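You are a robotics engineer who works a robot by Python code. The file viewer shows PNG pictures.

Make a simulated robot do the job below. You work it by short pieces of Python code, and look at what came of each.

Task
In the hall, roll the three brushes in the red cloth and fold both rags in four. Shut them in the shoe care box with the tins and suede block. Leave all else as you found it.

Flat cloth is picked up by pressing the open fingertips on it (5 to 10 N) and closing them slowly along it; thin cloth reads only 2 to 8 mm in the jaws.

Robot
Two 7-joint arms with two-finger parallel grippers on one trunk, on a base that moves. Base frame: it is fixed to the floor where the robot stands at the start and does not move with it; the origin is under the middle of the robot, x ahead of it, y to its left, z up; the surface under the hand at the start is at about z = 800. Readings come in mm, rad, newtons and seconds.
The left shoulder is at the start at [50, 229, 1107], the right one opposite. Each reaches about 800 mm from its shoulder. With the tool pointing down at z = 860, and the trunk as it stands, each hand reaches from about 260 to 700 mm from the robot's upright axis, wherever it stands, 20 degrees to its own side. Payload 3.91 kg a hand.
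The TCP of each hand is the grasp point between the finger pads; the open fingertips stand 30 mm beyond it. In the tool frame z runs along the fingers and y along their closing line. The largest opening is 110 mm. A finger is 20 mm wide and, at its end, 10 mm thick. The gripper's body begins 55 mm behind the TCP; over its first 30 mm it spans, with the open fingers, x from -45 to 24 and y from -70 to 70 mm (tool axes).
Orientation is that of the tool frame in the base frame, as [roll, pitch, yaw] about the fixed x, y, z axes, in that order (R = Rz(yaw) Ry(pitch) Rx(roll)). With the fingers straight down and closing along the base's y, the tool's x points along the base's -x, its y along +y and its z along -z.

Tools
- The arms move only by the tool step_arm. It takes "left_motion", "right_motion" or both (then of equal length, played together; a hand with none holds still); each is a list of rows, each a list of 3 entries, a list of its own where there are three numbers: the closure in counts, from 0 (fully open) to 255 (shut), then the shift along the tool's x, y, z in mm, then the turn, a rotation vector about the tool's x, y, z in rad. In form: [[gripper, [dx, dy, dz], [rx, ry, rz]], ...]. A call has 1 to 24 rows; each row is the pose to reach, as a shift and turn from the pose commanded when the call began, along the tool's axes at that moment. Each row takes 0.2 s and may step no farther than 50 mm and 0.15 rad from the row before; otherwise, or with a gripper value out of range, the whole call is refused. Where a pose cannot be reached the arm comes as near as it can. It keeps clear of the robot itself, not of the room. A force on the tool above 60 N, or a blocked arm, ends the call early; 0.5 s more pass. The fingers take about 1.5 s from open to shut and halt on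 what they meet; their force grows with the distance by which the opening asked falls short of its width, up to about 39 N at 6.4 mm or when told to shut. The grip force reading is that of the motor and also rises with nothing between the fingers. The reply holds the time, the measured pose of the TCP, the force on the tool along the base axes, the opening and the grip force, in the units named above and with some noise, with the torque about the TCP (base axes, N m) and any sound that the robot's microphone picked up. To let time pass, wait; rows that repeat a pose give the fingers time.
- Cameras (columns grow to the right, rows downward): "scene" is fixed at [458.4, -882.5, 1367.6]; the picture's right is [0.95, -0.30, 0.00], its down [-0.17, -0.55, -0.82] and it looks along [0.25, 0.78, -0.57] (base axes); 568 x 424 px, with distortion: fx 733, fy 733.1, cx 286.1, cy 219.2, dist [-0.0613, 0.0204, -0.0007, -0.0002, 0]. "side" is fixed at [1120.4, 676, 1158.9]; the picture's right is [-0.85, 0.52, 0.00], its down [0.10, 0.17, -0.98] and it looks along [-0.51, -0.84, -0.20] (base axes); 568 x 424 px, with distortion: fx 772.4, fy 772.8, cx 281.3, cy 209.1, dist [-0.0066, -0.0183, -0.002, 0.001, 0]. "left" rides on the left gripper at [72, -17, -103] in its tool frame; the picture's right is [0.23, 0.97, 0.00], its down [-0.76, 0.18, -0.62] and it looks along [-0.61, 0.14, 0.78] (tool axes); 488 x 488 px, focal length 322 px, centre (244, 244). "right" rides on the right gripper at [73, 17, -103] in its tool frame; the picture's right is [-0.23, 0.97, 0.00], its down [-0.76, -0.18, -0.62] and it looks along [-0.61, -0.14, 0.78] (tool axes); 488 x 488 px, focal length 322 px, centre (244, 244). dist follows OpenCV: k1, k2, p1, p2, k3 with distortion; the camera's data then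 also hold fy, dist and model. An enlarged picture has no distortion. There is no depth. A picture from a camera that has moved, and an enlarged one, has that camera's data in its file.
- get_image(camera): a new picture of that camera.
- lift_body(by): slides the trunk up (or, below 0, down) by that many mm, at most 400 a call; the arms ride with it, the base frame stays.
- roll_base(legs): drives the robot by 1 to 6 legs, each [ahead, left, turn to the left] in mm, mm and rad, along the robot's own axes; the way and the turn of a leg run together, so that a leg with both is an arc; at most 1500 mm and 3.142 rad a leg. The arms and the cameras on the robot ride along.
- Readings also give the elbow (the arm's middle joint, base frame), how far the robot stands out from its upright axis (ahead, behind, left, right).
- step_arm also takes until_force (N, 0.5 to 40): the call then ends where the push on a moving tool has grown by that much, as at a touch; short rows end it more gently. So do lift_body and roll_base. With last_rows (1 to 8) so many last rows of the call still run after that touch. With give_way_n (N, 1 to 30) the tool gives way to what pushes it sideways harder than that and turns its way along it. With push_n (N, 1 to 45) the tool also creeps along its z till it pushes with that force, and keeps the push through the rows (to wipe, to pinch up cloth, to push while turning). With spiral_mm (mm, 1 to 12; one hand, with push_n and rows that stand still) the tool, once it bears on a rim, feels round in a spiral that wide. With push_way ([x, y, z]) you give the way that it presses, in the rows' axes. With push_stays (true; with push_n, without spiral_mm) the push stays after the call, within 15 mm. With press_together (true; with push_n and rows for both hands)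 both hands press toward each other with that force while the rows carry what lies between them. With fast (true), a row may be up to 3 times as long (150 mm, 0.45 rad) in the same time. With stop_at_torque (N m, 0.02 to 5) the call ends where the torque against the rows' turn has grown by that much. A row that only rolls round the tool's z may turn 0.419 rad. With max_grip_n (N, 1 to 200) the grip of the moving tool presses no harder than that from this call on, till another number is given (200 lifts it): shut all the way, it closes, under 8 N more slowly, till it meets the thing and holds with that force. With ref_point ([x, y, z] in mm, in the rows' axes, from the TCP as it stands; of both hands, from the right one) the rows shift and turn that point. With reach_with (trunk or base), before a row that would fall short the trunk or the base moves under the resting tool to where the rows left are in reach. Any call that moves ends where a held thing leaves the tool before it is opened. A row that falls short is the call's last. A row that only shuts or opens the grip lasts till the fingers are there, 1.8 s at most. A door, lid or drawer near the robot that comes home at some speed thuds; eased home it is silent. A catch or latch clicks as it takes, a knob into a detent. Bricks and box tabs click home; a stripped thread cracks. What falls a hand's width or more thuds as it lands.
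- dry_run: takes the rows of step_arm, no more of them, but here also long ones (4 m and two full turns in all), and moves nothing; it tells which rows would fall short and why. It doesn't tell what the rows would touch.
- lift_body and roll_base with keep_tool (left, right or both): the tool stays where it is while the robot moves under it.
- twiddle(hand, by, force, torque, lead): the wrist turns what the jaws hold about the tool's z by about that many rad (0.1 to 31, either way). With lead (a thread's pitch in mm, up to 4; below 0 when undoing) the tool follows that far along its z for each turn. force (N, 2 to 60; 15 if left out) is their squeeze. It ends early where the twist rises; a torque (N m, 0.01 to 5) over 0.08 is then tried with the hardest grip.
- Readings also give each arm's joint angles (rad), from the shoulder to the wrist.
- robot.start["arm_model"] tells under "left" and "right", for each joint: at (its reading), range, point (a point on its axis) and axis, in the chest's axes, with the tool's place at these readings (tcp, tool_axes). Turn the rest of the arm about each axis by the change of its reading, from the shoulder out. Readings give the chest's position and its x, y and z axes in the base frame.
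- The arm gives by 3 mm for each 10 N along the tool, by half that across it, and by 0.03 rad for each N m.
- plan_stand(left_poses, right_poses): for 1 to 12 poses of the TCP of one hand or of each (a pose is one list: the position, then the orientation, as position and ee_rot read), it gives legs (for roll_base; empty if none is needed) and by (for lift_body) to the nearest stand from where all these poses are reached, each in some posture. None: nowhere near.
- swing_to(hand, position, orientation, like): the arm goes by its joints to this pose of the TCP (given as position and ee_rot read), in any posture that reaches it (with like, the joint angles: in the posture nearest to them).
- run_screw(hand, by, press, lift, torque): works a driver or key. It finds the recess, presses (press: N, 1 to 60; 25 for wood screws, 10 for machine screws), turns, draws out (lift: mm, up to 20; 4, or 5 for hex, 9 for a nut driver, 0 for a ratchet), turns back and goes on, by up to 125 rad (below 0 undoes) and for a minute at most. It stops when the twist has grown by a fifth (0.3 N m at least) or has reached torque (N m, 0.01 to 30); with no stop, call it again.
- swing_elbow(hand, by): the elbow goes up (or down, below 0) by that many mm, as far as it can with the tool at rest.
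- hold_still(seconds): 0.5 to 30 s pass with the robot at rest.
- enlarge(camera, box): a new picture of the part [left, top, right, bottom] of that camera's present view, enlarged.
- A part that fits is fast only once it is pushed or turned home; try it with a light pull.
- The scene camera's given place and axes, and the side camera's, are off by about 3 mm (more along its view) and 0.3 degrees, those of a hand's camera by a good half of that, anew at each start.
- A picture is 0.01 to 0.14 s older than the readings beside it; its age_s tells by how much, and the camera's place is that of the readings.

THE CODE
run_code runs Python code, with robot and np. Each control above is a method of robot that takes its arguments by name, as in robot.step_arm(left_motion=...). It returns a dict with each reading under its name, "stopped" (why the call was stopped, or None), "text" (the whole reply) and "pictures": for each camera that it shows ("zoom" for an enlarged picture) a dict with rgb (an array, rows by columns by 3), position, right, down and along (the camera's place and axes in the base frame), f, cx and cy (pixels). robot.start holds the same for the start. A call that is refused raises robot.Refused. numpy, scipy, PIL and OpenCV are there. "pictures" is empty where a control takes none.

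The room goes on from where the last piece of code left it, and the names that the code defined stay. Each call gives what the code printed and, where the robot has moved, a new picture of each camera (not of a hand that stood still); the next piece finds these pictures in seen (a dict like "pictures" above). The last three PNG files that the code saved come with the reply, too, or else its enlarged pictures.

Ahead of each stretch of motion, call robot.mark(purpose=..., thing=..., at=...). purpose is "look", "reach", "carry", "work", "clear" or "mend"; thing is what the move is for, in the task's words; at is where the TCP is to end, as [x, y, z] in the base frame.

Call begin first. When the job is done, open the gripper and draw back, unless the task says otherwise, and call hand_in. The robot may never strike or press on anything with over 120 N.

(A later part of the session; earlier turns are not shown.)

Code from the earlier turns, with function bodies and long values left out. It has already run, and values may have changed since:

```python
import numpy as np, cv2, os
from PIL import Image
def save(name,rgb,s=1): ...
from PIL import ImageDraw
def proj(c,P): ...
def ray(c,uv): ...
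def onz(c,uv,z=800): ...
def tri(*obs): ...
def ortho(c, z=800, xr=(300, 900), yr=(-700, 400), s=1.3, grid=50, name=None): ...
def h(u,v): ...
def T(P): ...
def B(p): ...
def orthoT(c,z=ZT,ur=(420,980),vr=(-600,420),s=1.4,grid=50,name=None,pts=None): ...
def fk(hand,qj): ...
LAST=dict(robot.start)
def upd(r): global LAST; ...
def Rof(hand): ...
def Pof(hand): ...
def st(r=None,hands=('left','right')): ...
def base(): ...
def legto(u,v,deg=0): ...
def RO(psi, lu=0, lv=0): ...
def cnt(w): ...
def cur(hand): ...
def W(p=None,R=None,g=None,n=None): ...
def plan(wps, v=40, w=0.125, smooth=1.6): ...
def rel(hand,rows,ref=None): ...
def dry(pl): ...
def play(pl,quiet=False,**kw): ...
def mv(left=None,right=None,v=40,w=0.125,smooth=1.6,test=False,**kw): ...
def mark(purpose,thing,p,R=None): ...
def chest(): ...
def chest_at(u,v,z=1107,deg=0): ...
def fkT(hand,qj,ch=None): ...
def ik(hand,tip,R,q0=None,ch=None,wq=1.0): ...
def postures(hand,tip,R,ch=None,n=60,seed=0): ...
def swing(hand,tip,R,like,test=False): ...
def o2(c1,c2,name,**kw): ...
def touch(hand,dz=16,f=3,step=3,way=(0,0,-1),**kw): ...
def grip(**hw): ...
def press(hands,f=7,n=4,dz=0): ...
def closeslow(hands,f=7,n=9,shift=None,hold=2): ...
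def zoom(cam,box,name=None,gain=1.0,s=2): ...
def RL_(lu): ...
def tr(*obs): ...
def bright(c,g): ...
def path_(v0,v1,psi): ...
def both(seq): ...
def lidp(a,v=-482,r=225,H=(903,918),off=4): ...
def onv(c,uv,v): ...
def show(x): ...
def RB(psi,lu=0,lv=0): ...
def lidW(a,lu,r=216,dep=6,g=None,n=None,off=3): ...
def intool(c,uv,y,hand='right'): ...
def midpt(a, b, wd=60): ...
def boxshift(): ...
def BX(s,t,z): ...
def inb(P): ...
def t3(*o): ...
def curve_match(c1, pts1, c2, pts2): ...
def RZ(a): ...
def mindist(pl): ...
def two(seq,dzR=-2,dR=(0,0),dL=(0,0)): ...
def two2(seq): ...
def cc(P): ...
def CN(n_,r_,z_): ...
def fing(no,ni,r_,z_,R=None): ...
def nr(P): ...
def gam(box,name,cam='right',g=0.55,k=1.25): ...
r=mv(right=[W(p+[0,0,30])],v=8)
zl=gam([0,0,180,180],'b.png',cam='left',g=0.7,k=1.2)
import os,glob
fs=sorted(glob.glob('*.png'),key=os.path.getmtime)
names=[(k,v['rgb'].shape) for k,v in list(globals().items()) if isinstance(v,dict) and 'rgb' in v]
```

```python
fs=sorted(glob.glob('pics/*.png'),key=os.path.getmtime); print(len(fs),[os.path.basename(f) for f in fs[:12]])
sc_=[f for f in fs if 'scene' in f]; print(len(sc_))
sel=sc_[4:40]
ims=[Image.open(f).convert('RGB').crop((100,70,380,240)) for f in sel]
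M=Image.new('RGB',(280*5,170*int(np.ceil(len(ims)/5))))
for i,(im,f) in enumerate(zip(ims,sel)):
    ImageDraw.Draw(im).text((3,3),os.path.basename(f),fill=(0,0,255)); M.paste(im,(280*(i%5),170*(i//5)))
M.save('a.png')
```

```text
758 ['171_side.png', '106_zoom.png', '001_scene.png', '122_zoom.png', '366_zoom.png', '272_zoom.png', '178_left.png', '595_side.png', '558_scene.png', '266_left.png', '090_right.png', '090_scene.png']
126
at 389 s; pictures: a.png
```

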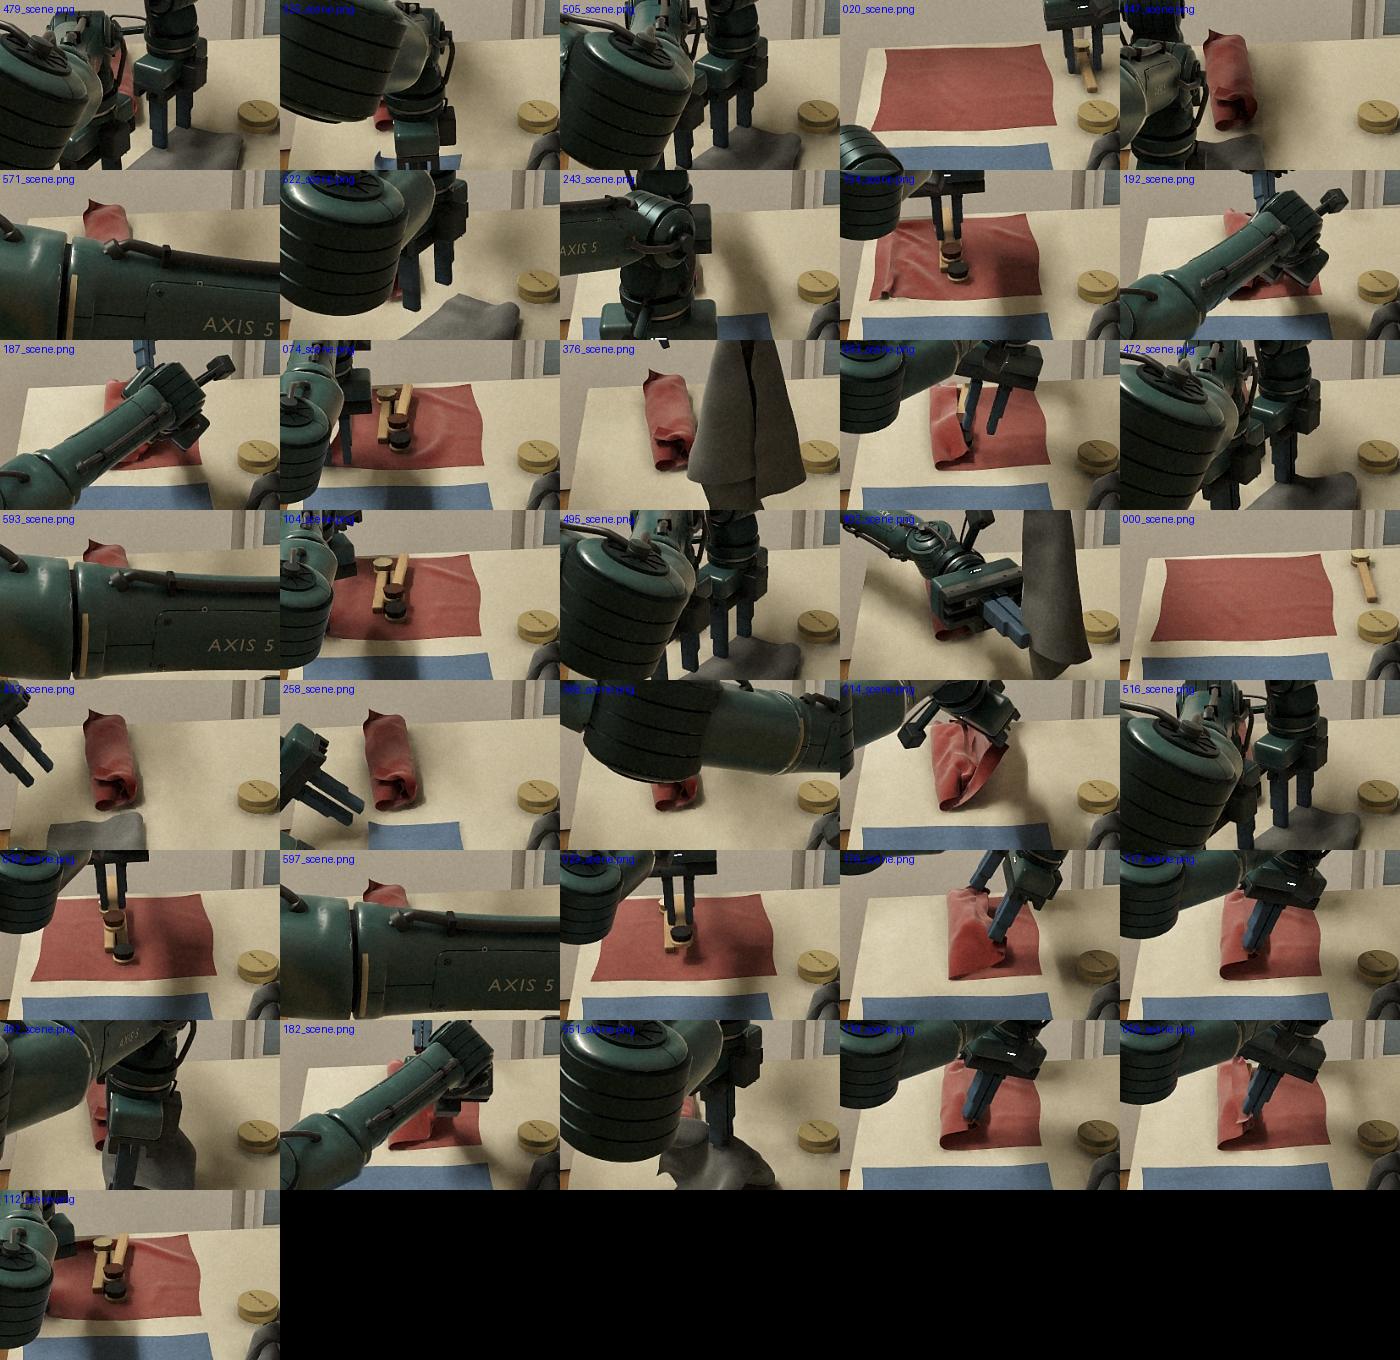

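```python
fs=sorted(glob.glob('pics/*.png'))
sel=[f for f in fs if 130<=int(os.path.basename(f)[:3])<=170 and ('zoom' in f or 'side' in f or 'left' in f or 'right' in f)]
print([os.path.basename(f) for f in sel])
sel=sel[:42]
M=Image.new('RGB',(200*7,200*int(np.ceil(len(sel)/7))))
for i,f in enumerate(sel):
    im=Image.open(f).convert('RGB'); im.thumbnail((200,200)); ImageDraw.Draw(im).text((3,3),os.path.basename(f),fill=(0,255,255)); M.paste(im,(200*(i%7),200*(i//7)))
M.save('a.png')
```

```text
['130_left.png', '130_right.png', '130_side.png', '134_left.png', '134_right.png', '134_side.png', '135_zoom.png', '136_zoom.png', '141_left.png', '141_right.png', '141_side.png', '142_zoom.png', '145_left.png', '145_right.png', '145_side.png', '148_zoom.png', '149_left.png', '149_right.png', '149_side.png', '154_left.png', '154_right.png', '154_side.png', '158_zoom.png', '159_zoom.png', '160_left.png', '160_right.png', '160_side.png', '164_zoom.png', '165_zoom.png', '166_left.png', '166_right.png', '166_side.png', '169_zoom.png', '170_zoom.png']
at 389 s; pictures: a.png
```

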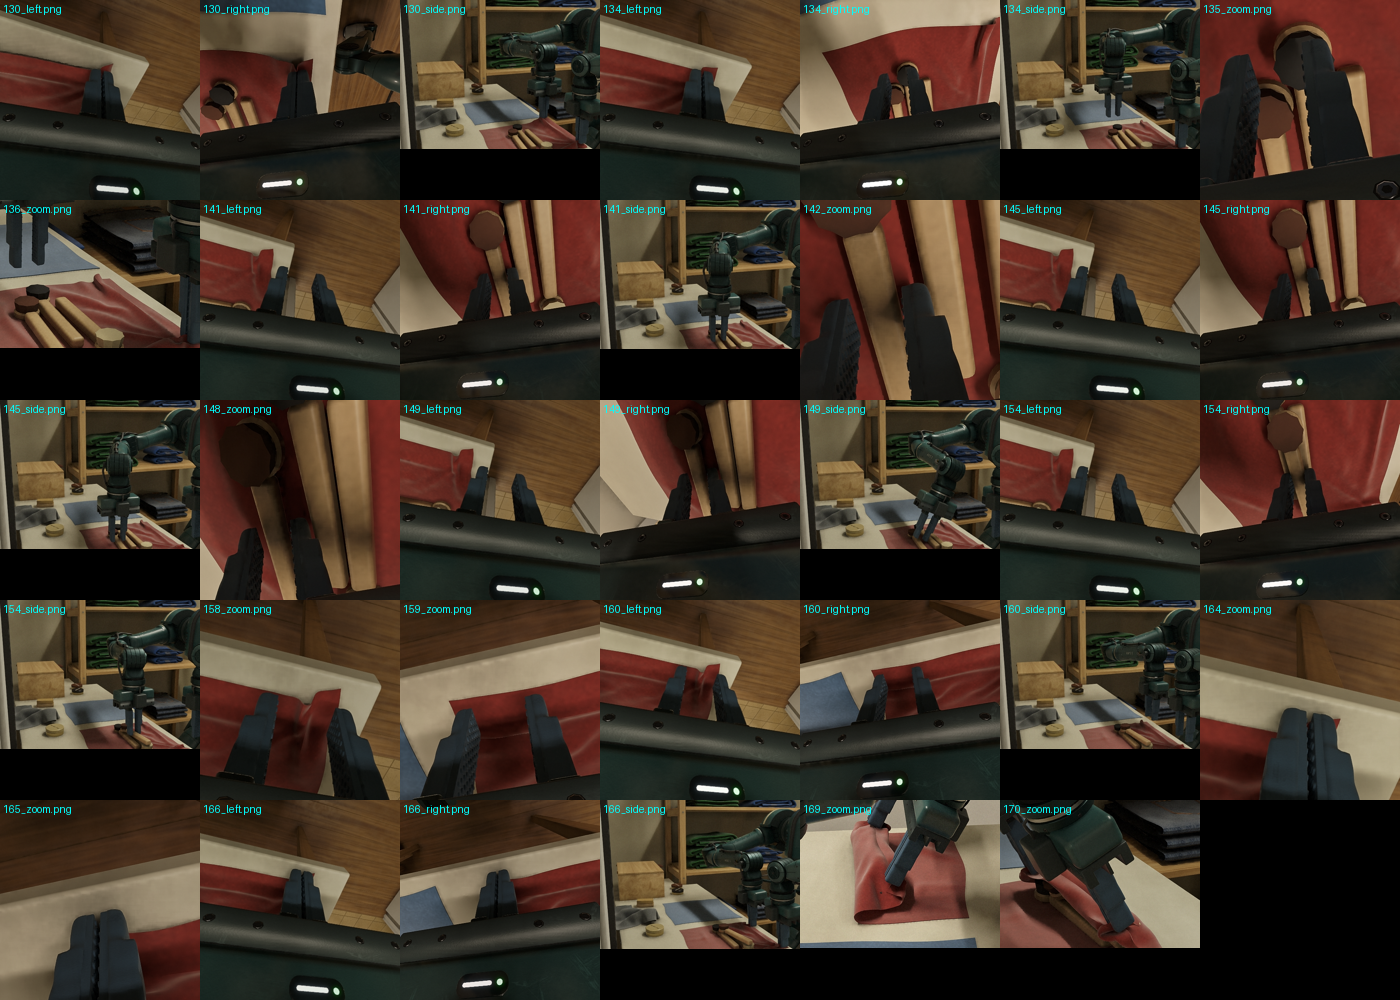

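```python
a=Image.open('pics/166_side.png').convert('RGB').crop((280,320,480,424)).resize((800,416),Image.BICUBIC)
b=Image.open('pics/166_scene.png').convert('RGB').crop((130,100,330,210)).resize((800,440),Image.BICUBIC)
M=Image.new('RGB',(1368,860)); M.paste(a,(0,0)); M.paste(b,(0,418)); M.paste(Image.open('pics/170_zoom.png').convert('RGB'),(800,0)); M.paste(Image.open('pics/169_zoom.png').convert('RGB'),(800,425)); M.save('a.png')
sel=[f for f in fs if 171<=int(os.path.basename(f)[:3])<=242 and 'zoom' in f]
M=Image.new('RGB',(280*5,240*int(np.ceil(len(sel)/5))))
for i,f in enumerate(sel):
    im=Image.open(f).convert('RGB'); im.thumbnail((280,240)); ImageDraw.Draw(im).text((3,3),os.path.basename(f),fill=(0,255,255)); M.paste(im,(280*(i%5),240*(i//5)))
M.save('b.png')
```

```text
at 389 s; pictures: a.png, b.png
```

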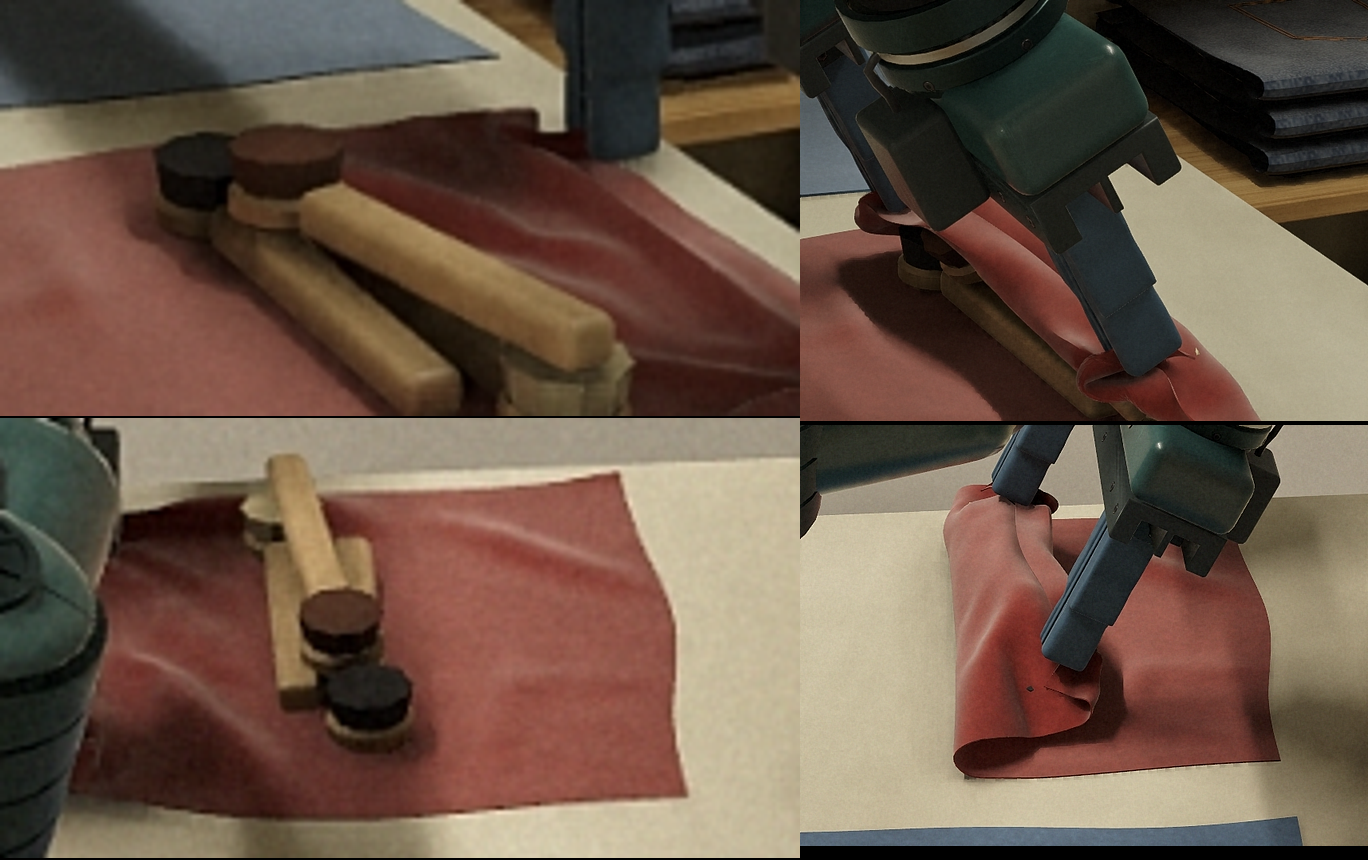

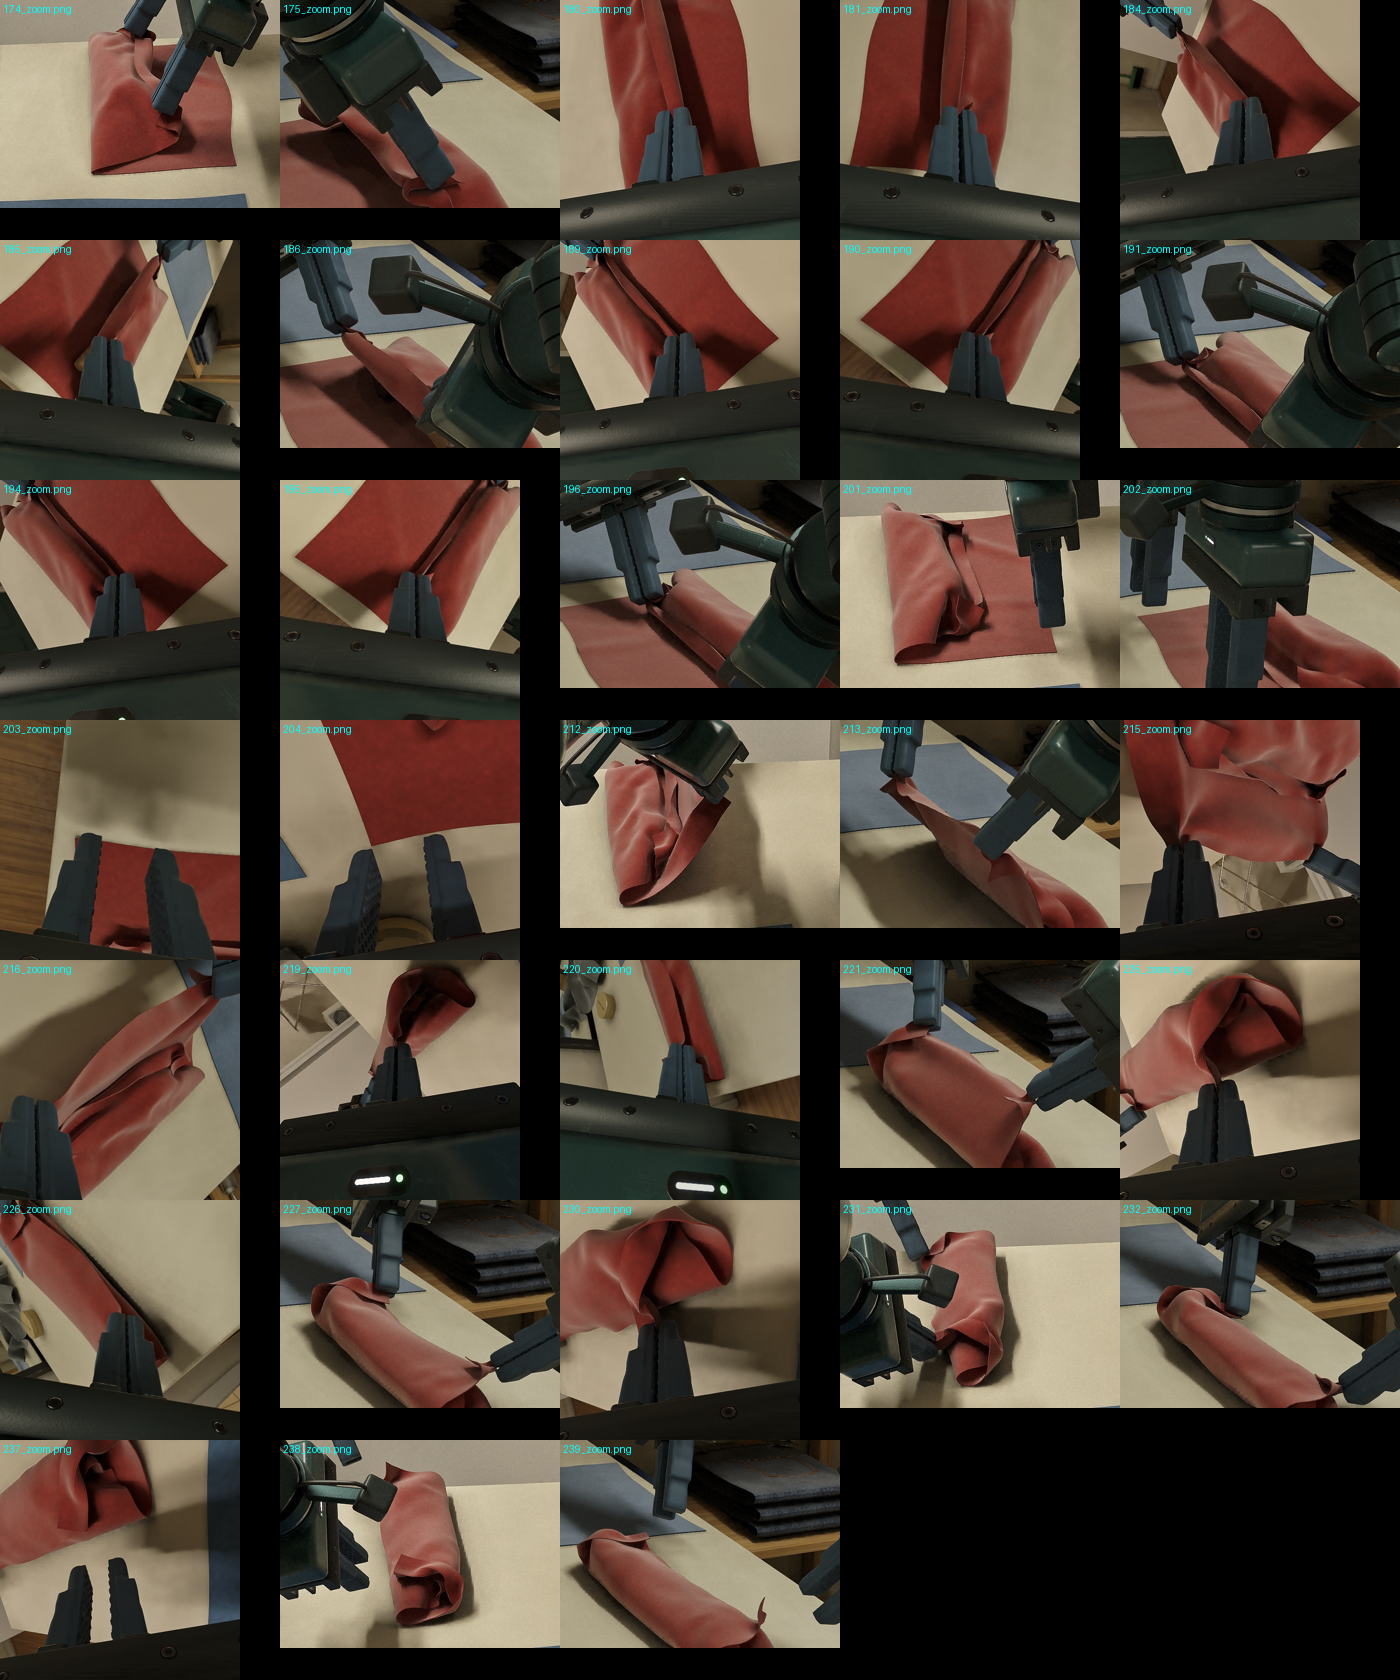

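```python
zr=gam([0,0,488,488],'a.png',g=0.8,k=1.2)
print('far'); 
for a in [(132,3),(200,152),(245,215),(290,305),(345,410),(378,468)]: print(a,T(onz(zr,h(*a),814)))
print('near')
for a in [(521,3),(548,130),(575,262),(595,350),(612,400),(648,538)]: print(a,T(onz(zr,h(*a),812)))
print('seam')
for a in [(445,3),(487,125),(517,190),(560,290),(592,400),(606,480)]: print(a,T(onz(zr,h(*a),824)))
print('left cam')
for a,z_ in [((0,268),812),((60,258),812),((300,292),810),((638,342),810),((650,782),812),((300,730),814),((0,700),814),((0,315),822),((330,392),824)]: print(a,T(onz(zl,h(*a),z_)))
z2=gam([165,100,265,205],'b.png',cam='scene',g=0.7,k=1.2)
```

```text
far
(132, 3) [669.  138.5 814. ]
(200, 152) [667.3 164.5 814. ]
(245, 215) [662.8 178.2 814. ]
(290, 305) [660.1 200.  814. ]
(345, 410) [655.6 231.2 814. ]
(378, 468) [651.8 252.  814. ]
near
(521, 3) [596.4 150.1 812. ]
(548, 130) [593.4 172.3 812. ]
(575, 262) [589.9 201.2 812. ]
(595, 350) [586.4 224.9 812. ]
(612, 400) [582.6 240.7 812. ]
(648, 538) [573.1 294.6 812. ]
seam
(445, 3) [610.  147.6 824. ]
(487, 125) [605.7 167.5 824. ]
(517, 190) [601.5 180.1 824. ]
(560, 290) [594.6 202.6 824. ]
(592, 400) [589.1 232.5 824. ]
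(606, 480) [586.8 258.9 824. ]
left cam
(0, 268) [579.1 240.1 812. ]
(60, 258) [575.  249.8 812. ]
(300, 292) [570.5 285.7 810. ]
(638, 342) [563.5 339.4 810. ]
(650, 782) [639.2 344.  812. ]
(300, 730) [645.1 280.9 814. ]
(0, 700) [653.7 227.7 814. ]
(0, 315) [583.1 244.9 822. ]
(330, 392) [580.4 295.6 824. ]
at 389 s; pictures: a.png, b.png
```

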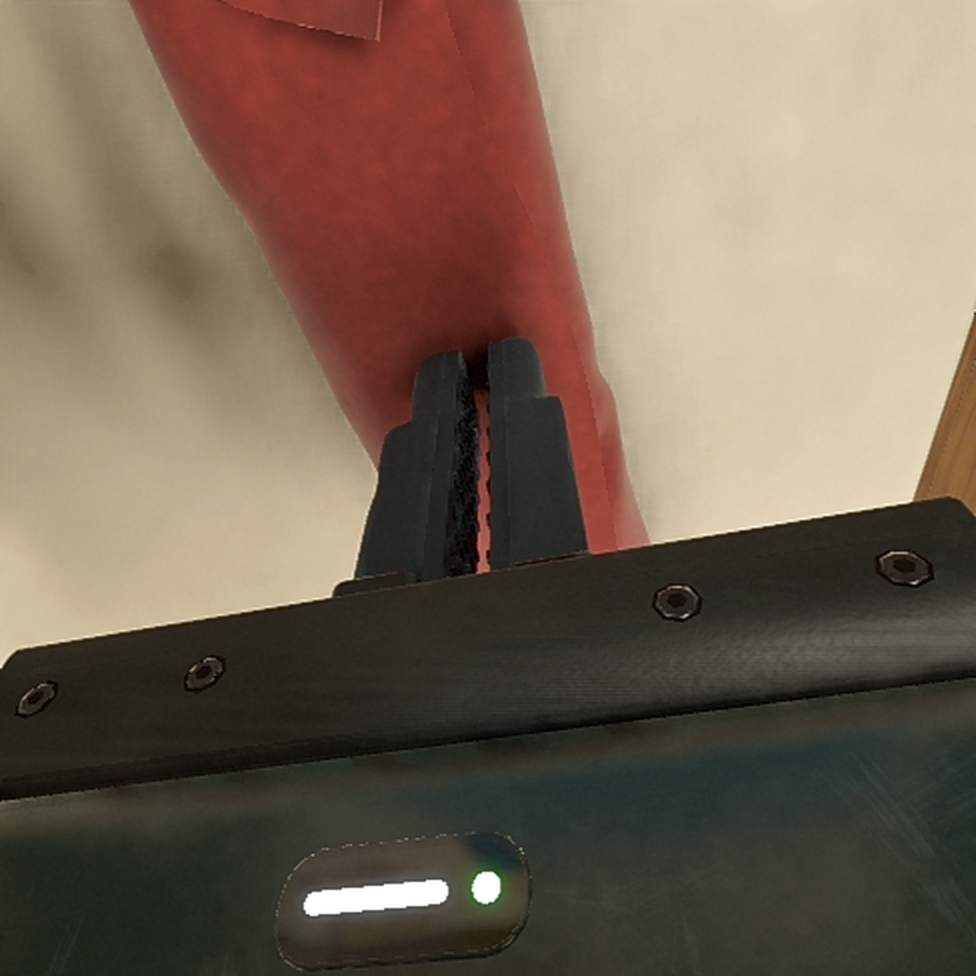

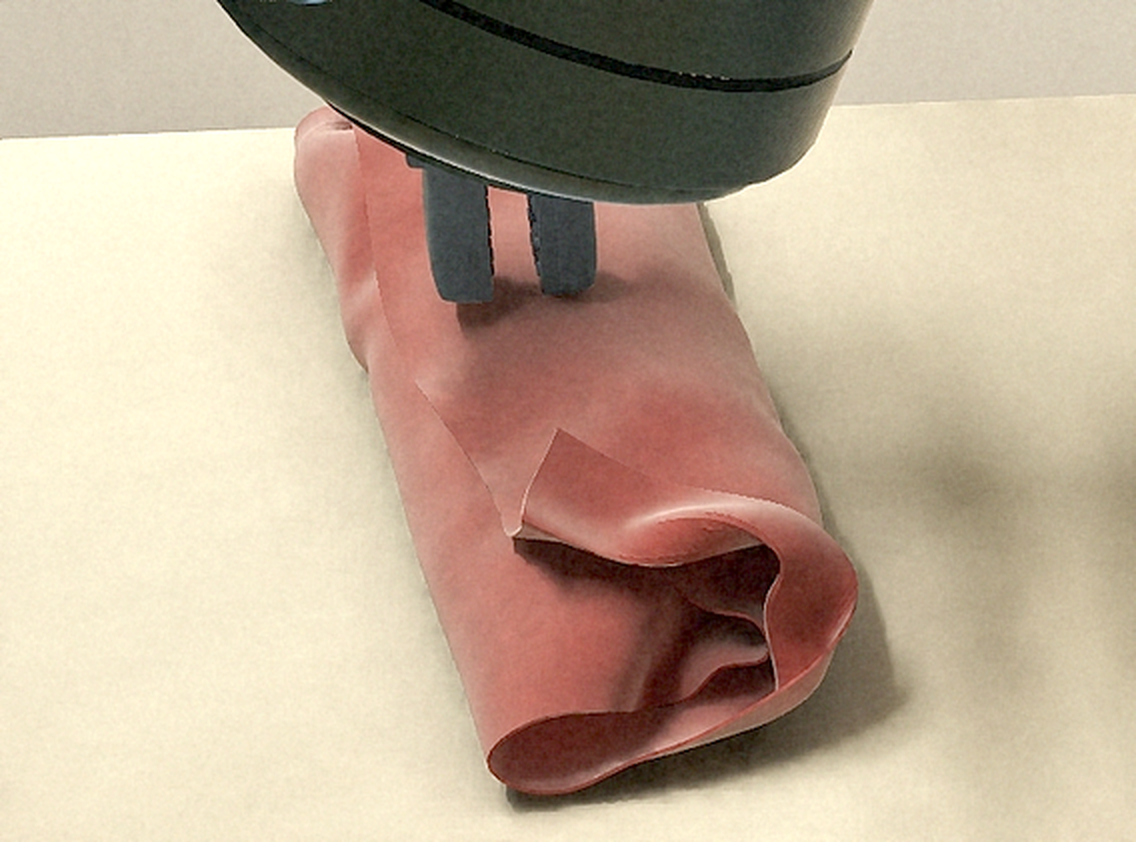

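```python
mark('mend','red cloth roll',[622.3,219,802])
Rroll=RO(278.8)
r=mv(right=[W([622.3,219,843],Rroll,g=98,n=6),W([622.3,219,808])],v=16,smooth=1.2,max_grip_n=200,quiet=True)
r=touch('right',dz=10,f=2.5,step=2.5)
zr=gam([0,0,488,488],'a.png',g=0.8,k=1.2)
z2=gam([165,100,265,205],'b.png',cam='scene',g=0.7,k=1.2)
z3=gam([280,310,480,424],'c.png',cam='side',g=0.7,k=1.2)
```

```text
STOPPED: stopped in row 4 (right hand): the force on the tool changed by as much as was asked; the commanded pose now lies on the row's line, as far along as the tool got
right tcp [622.  218.4 829.5] tip [622.  218.3 799.5] z [-0. -0. -1.] x [ 0.15 -0.99  0.  ] F [0.2 0.  0.5] w 97.7 ff 0.1 elb [ 626.2  -80.6 1049.9] q [ 1.12  0.19 -1.52  1.49  1.13 -1.5  -0.08]
  > right joints allow a turn about the tool's z of: [3.665, -2.967]
  > stopped in row 4 (right hand): the force on the tool changed by as much as was asked; the commanded pose now lies on the row's line, as far along as the tool got
at 393 s; pictures: scene, right, side, a.png, b.png, c.png
```

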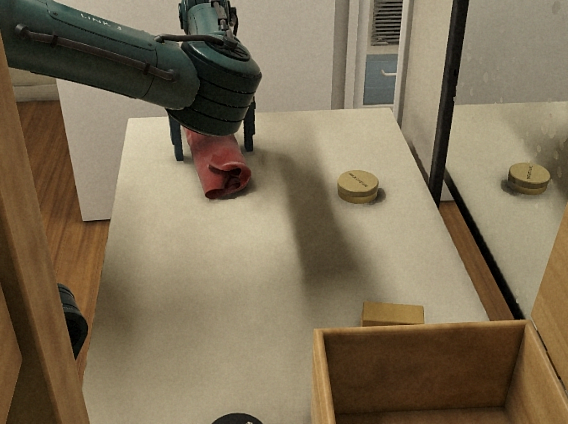

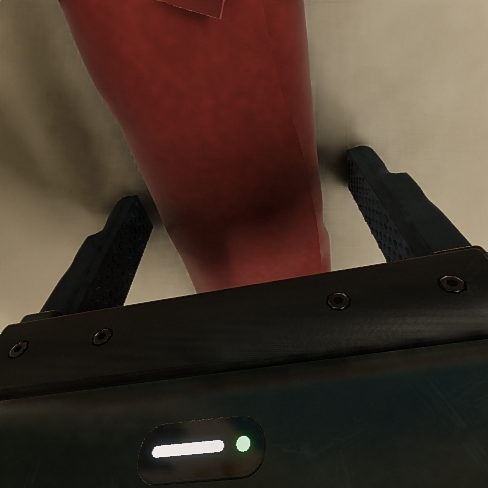

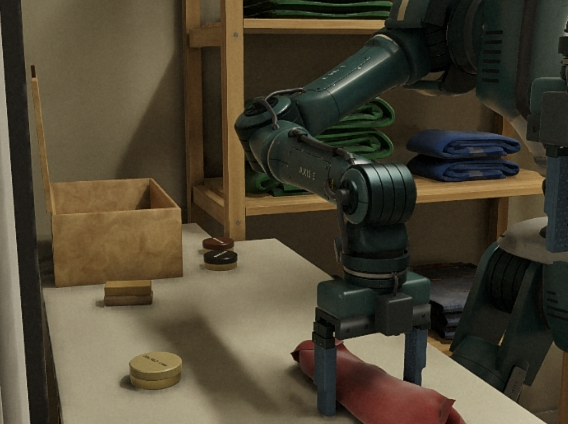

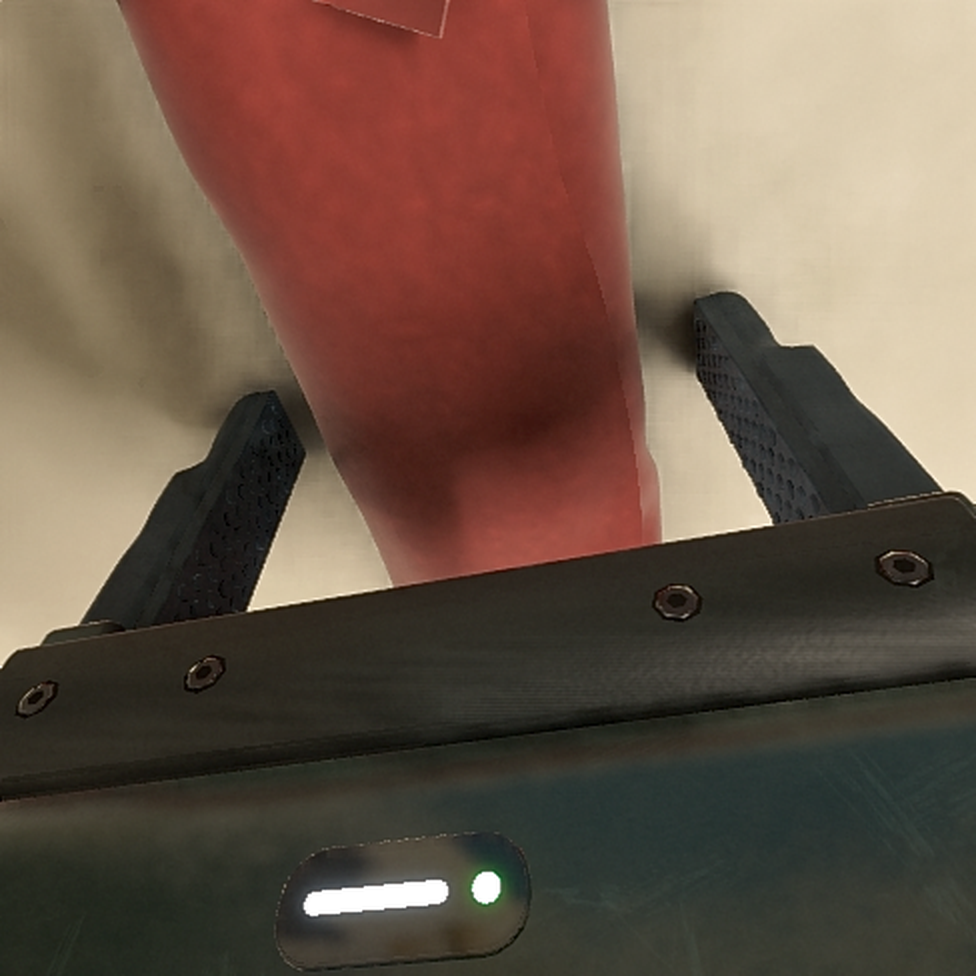

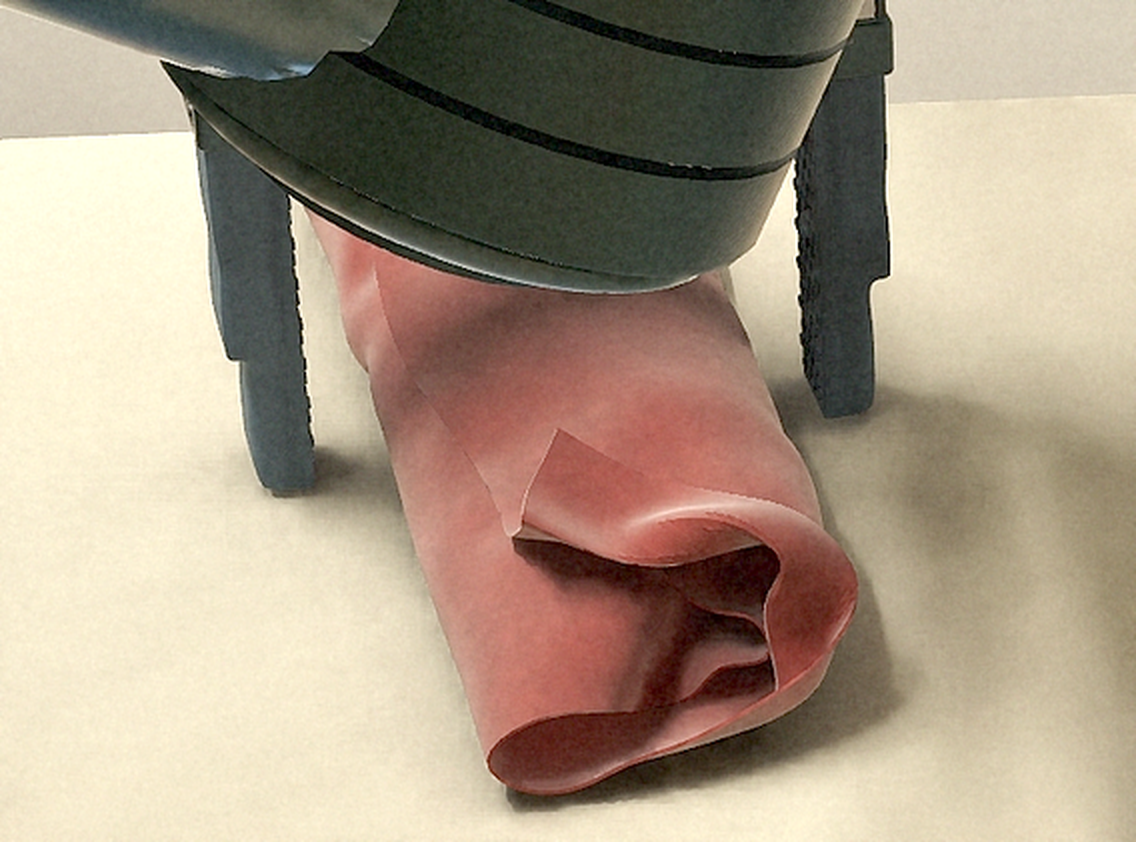

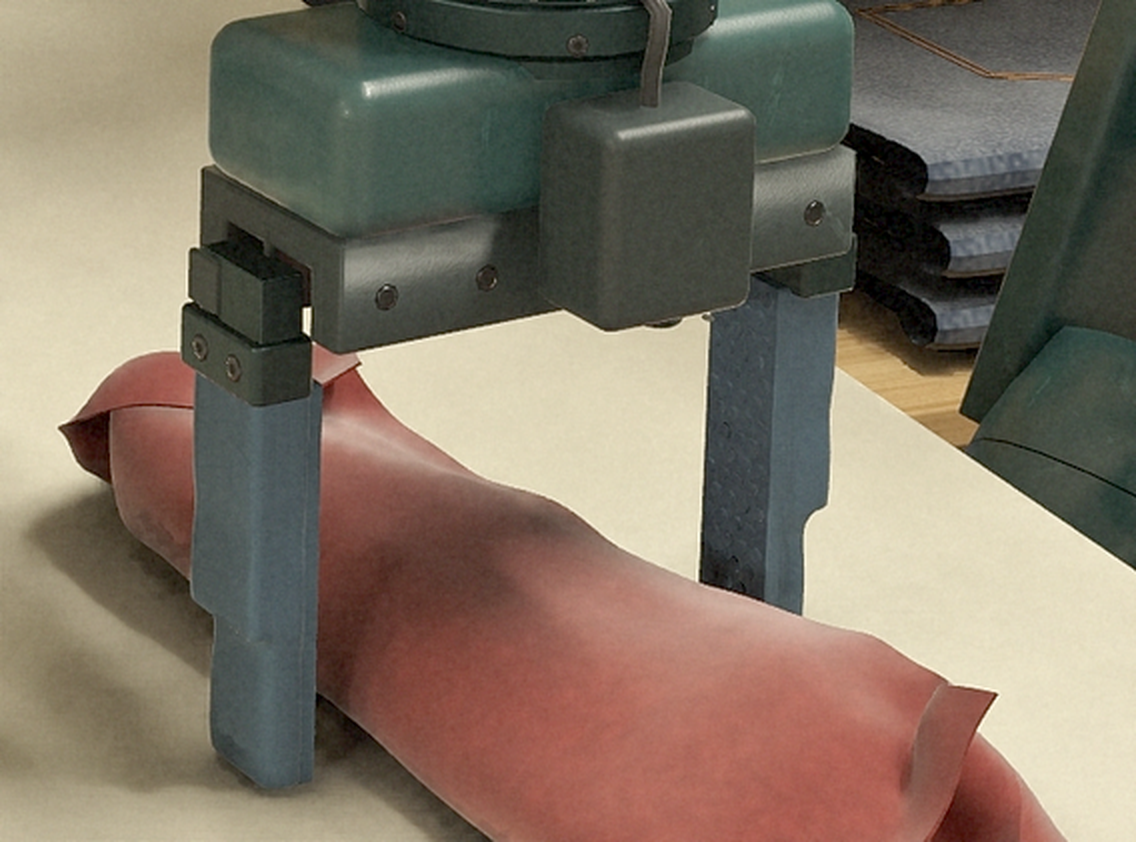

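```python
p,R=cur('right'); p=p+[0,0,0.3]
rows=[(p,R,g) for g in (86,76,68,61,54,47,40,33,26,18,8,0,0,0)]
r=play(dict(right=rows),max_grip_n=200)
zr=gam([0,0,488,488],'a.png',g=0.8,k=1.2)
z2=gam([165,100,265,205],'b.png',cam='scene',g=0.7,k=1.2)
z3=gam([280,310,480,424],'c.png',cam='side',g=0.7,k=1.2)
```

```text
right tcp [631.7 217.6 830. ] tip [632.2 217.5 800. ] z [ 0.02 -0.   -1.  ] x [ 0.12 -0.99  0.  ] F [16.7  0.3 -0.2] w 42.0 ff 35.4 elb [ 626.7  -81.5 1051.1] q [ 1.12  0.19 -1.52  1.48  1.12 -1.5  -0.06]
  > right joints allow a turn about the tool's z of: [3.665, -2.967]
at 400 s; pictures: scene, right, side, a.png, b.png, c.png
```

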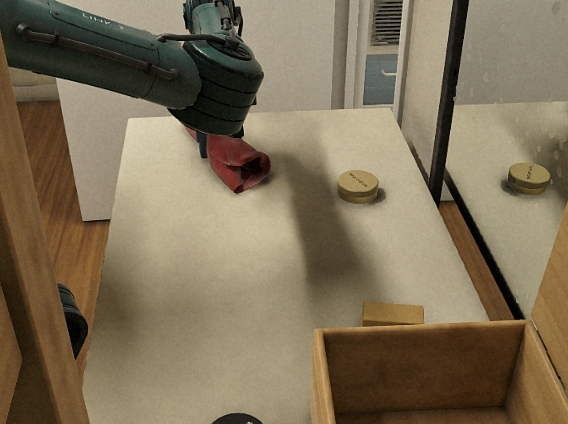

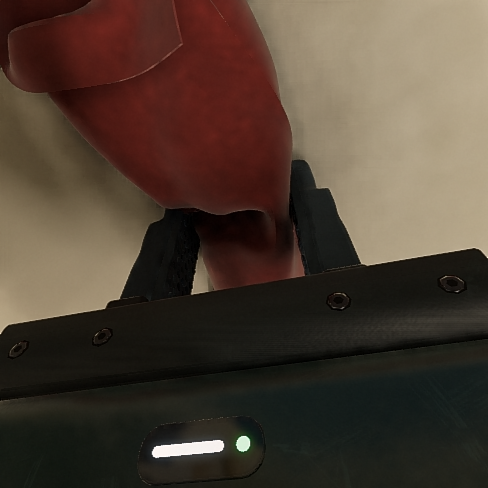

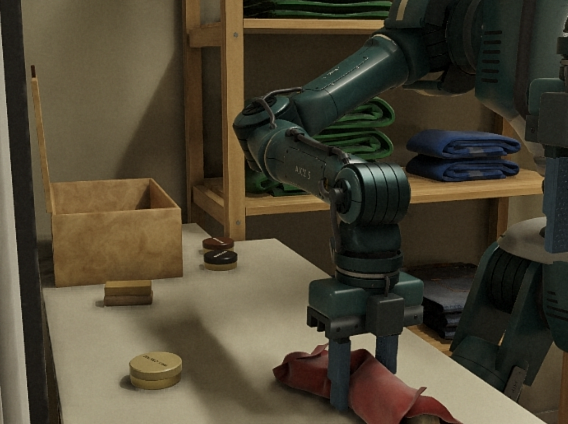

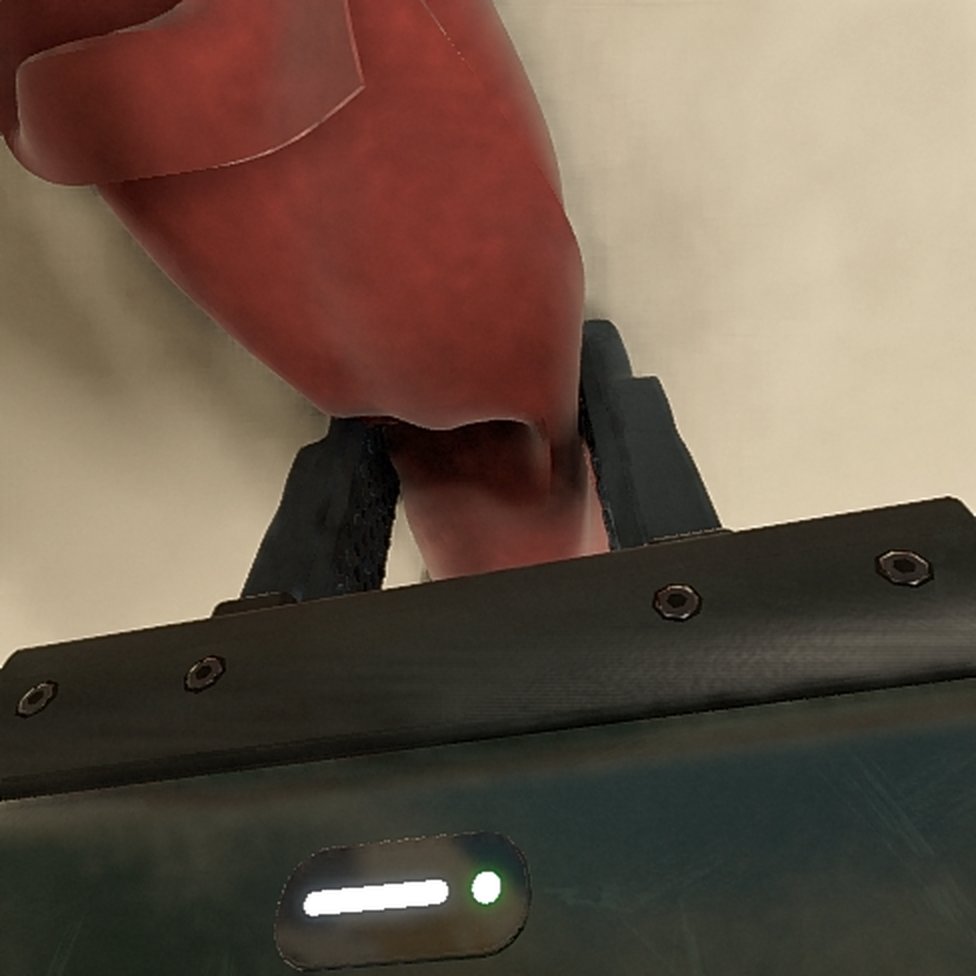

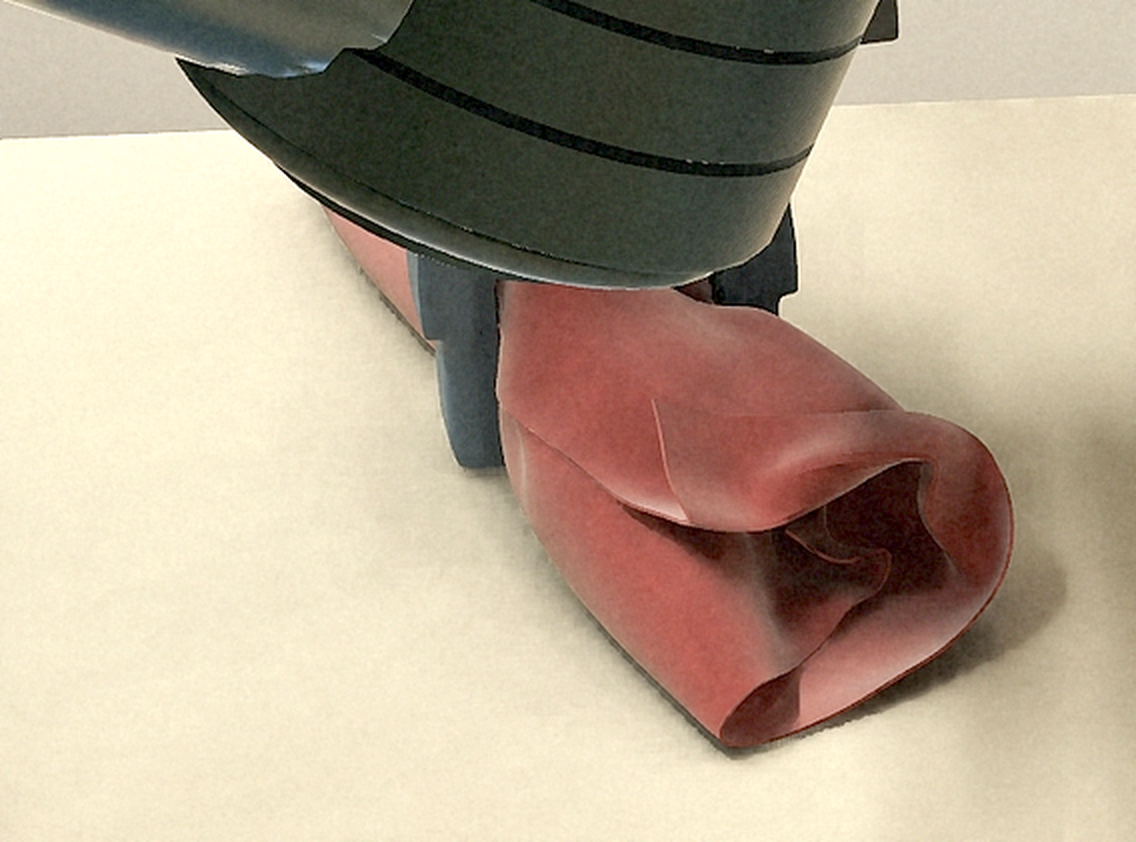

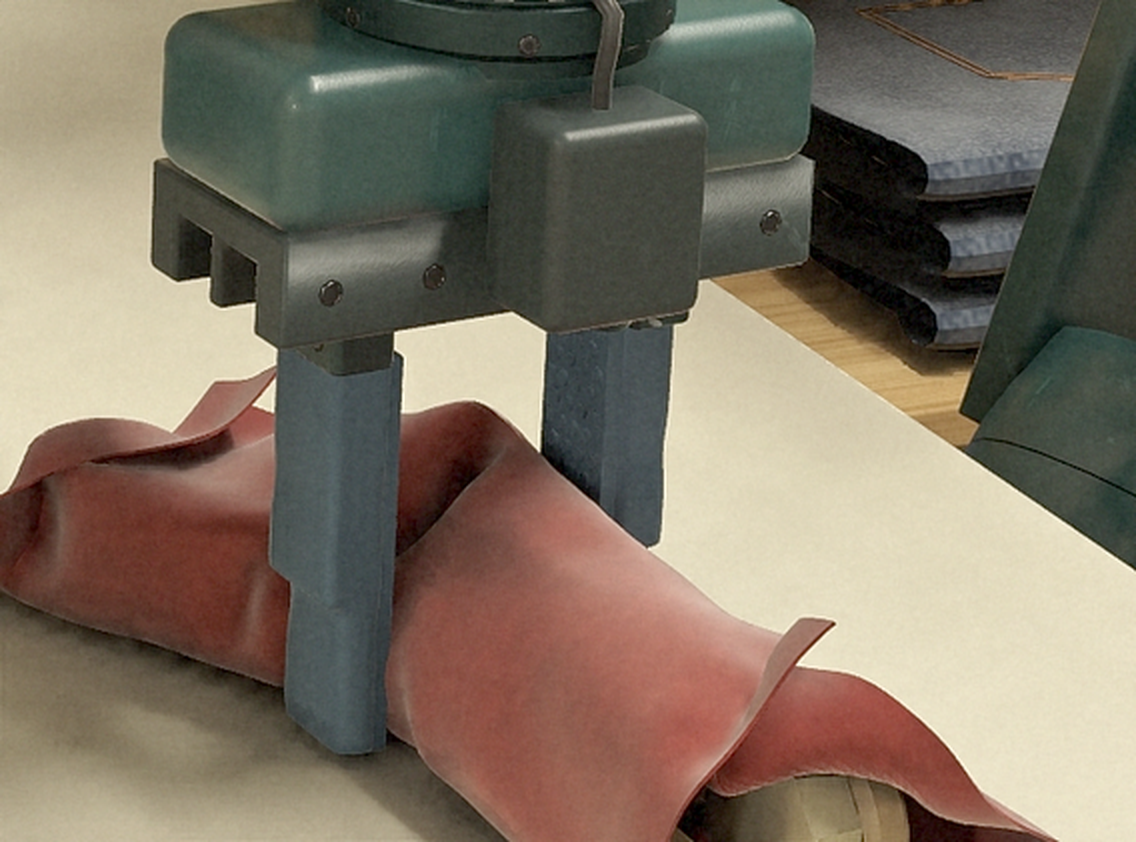

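```python
r=upd(robot.hold_still(seconds=0.5)); st(r,['right']); print(LAST['right_wrist_torque'],LAST['time_s'])
zl=gam([0,0,180,180],'a.png',cam='left',g=0.7,k=1.2)
z3=gam([260,310,480,424],'c.png',cam='side',g=0.7,k=1.2)
z2=gam([175,100,285,205],'b.png',cam='scene',g=0.7,k=1.2)
```

```text
right tcp [631.4 217.6 830. ] tip [631.9 217.6 800. ] z [ 0.02 -0.   -1.  ] x [ 0.12 -0.99  0.  ] F [16.6 -0.1  0.5] w 42.0 ff 35.2 elb [ 626.7  -81.5 1051.1] q [ 1.12  0.19 -1.52  1.48  1.12 -1.5  -0.06]
[-0.07, -0.23, -0.48] 405.5
at 408 s; pictures: scene, side, a.png, c.png, b.png
```

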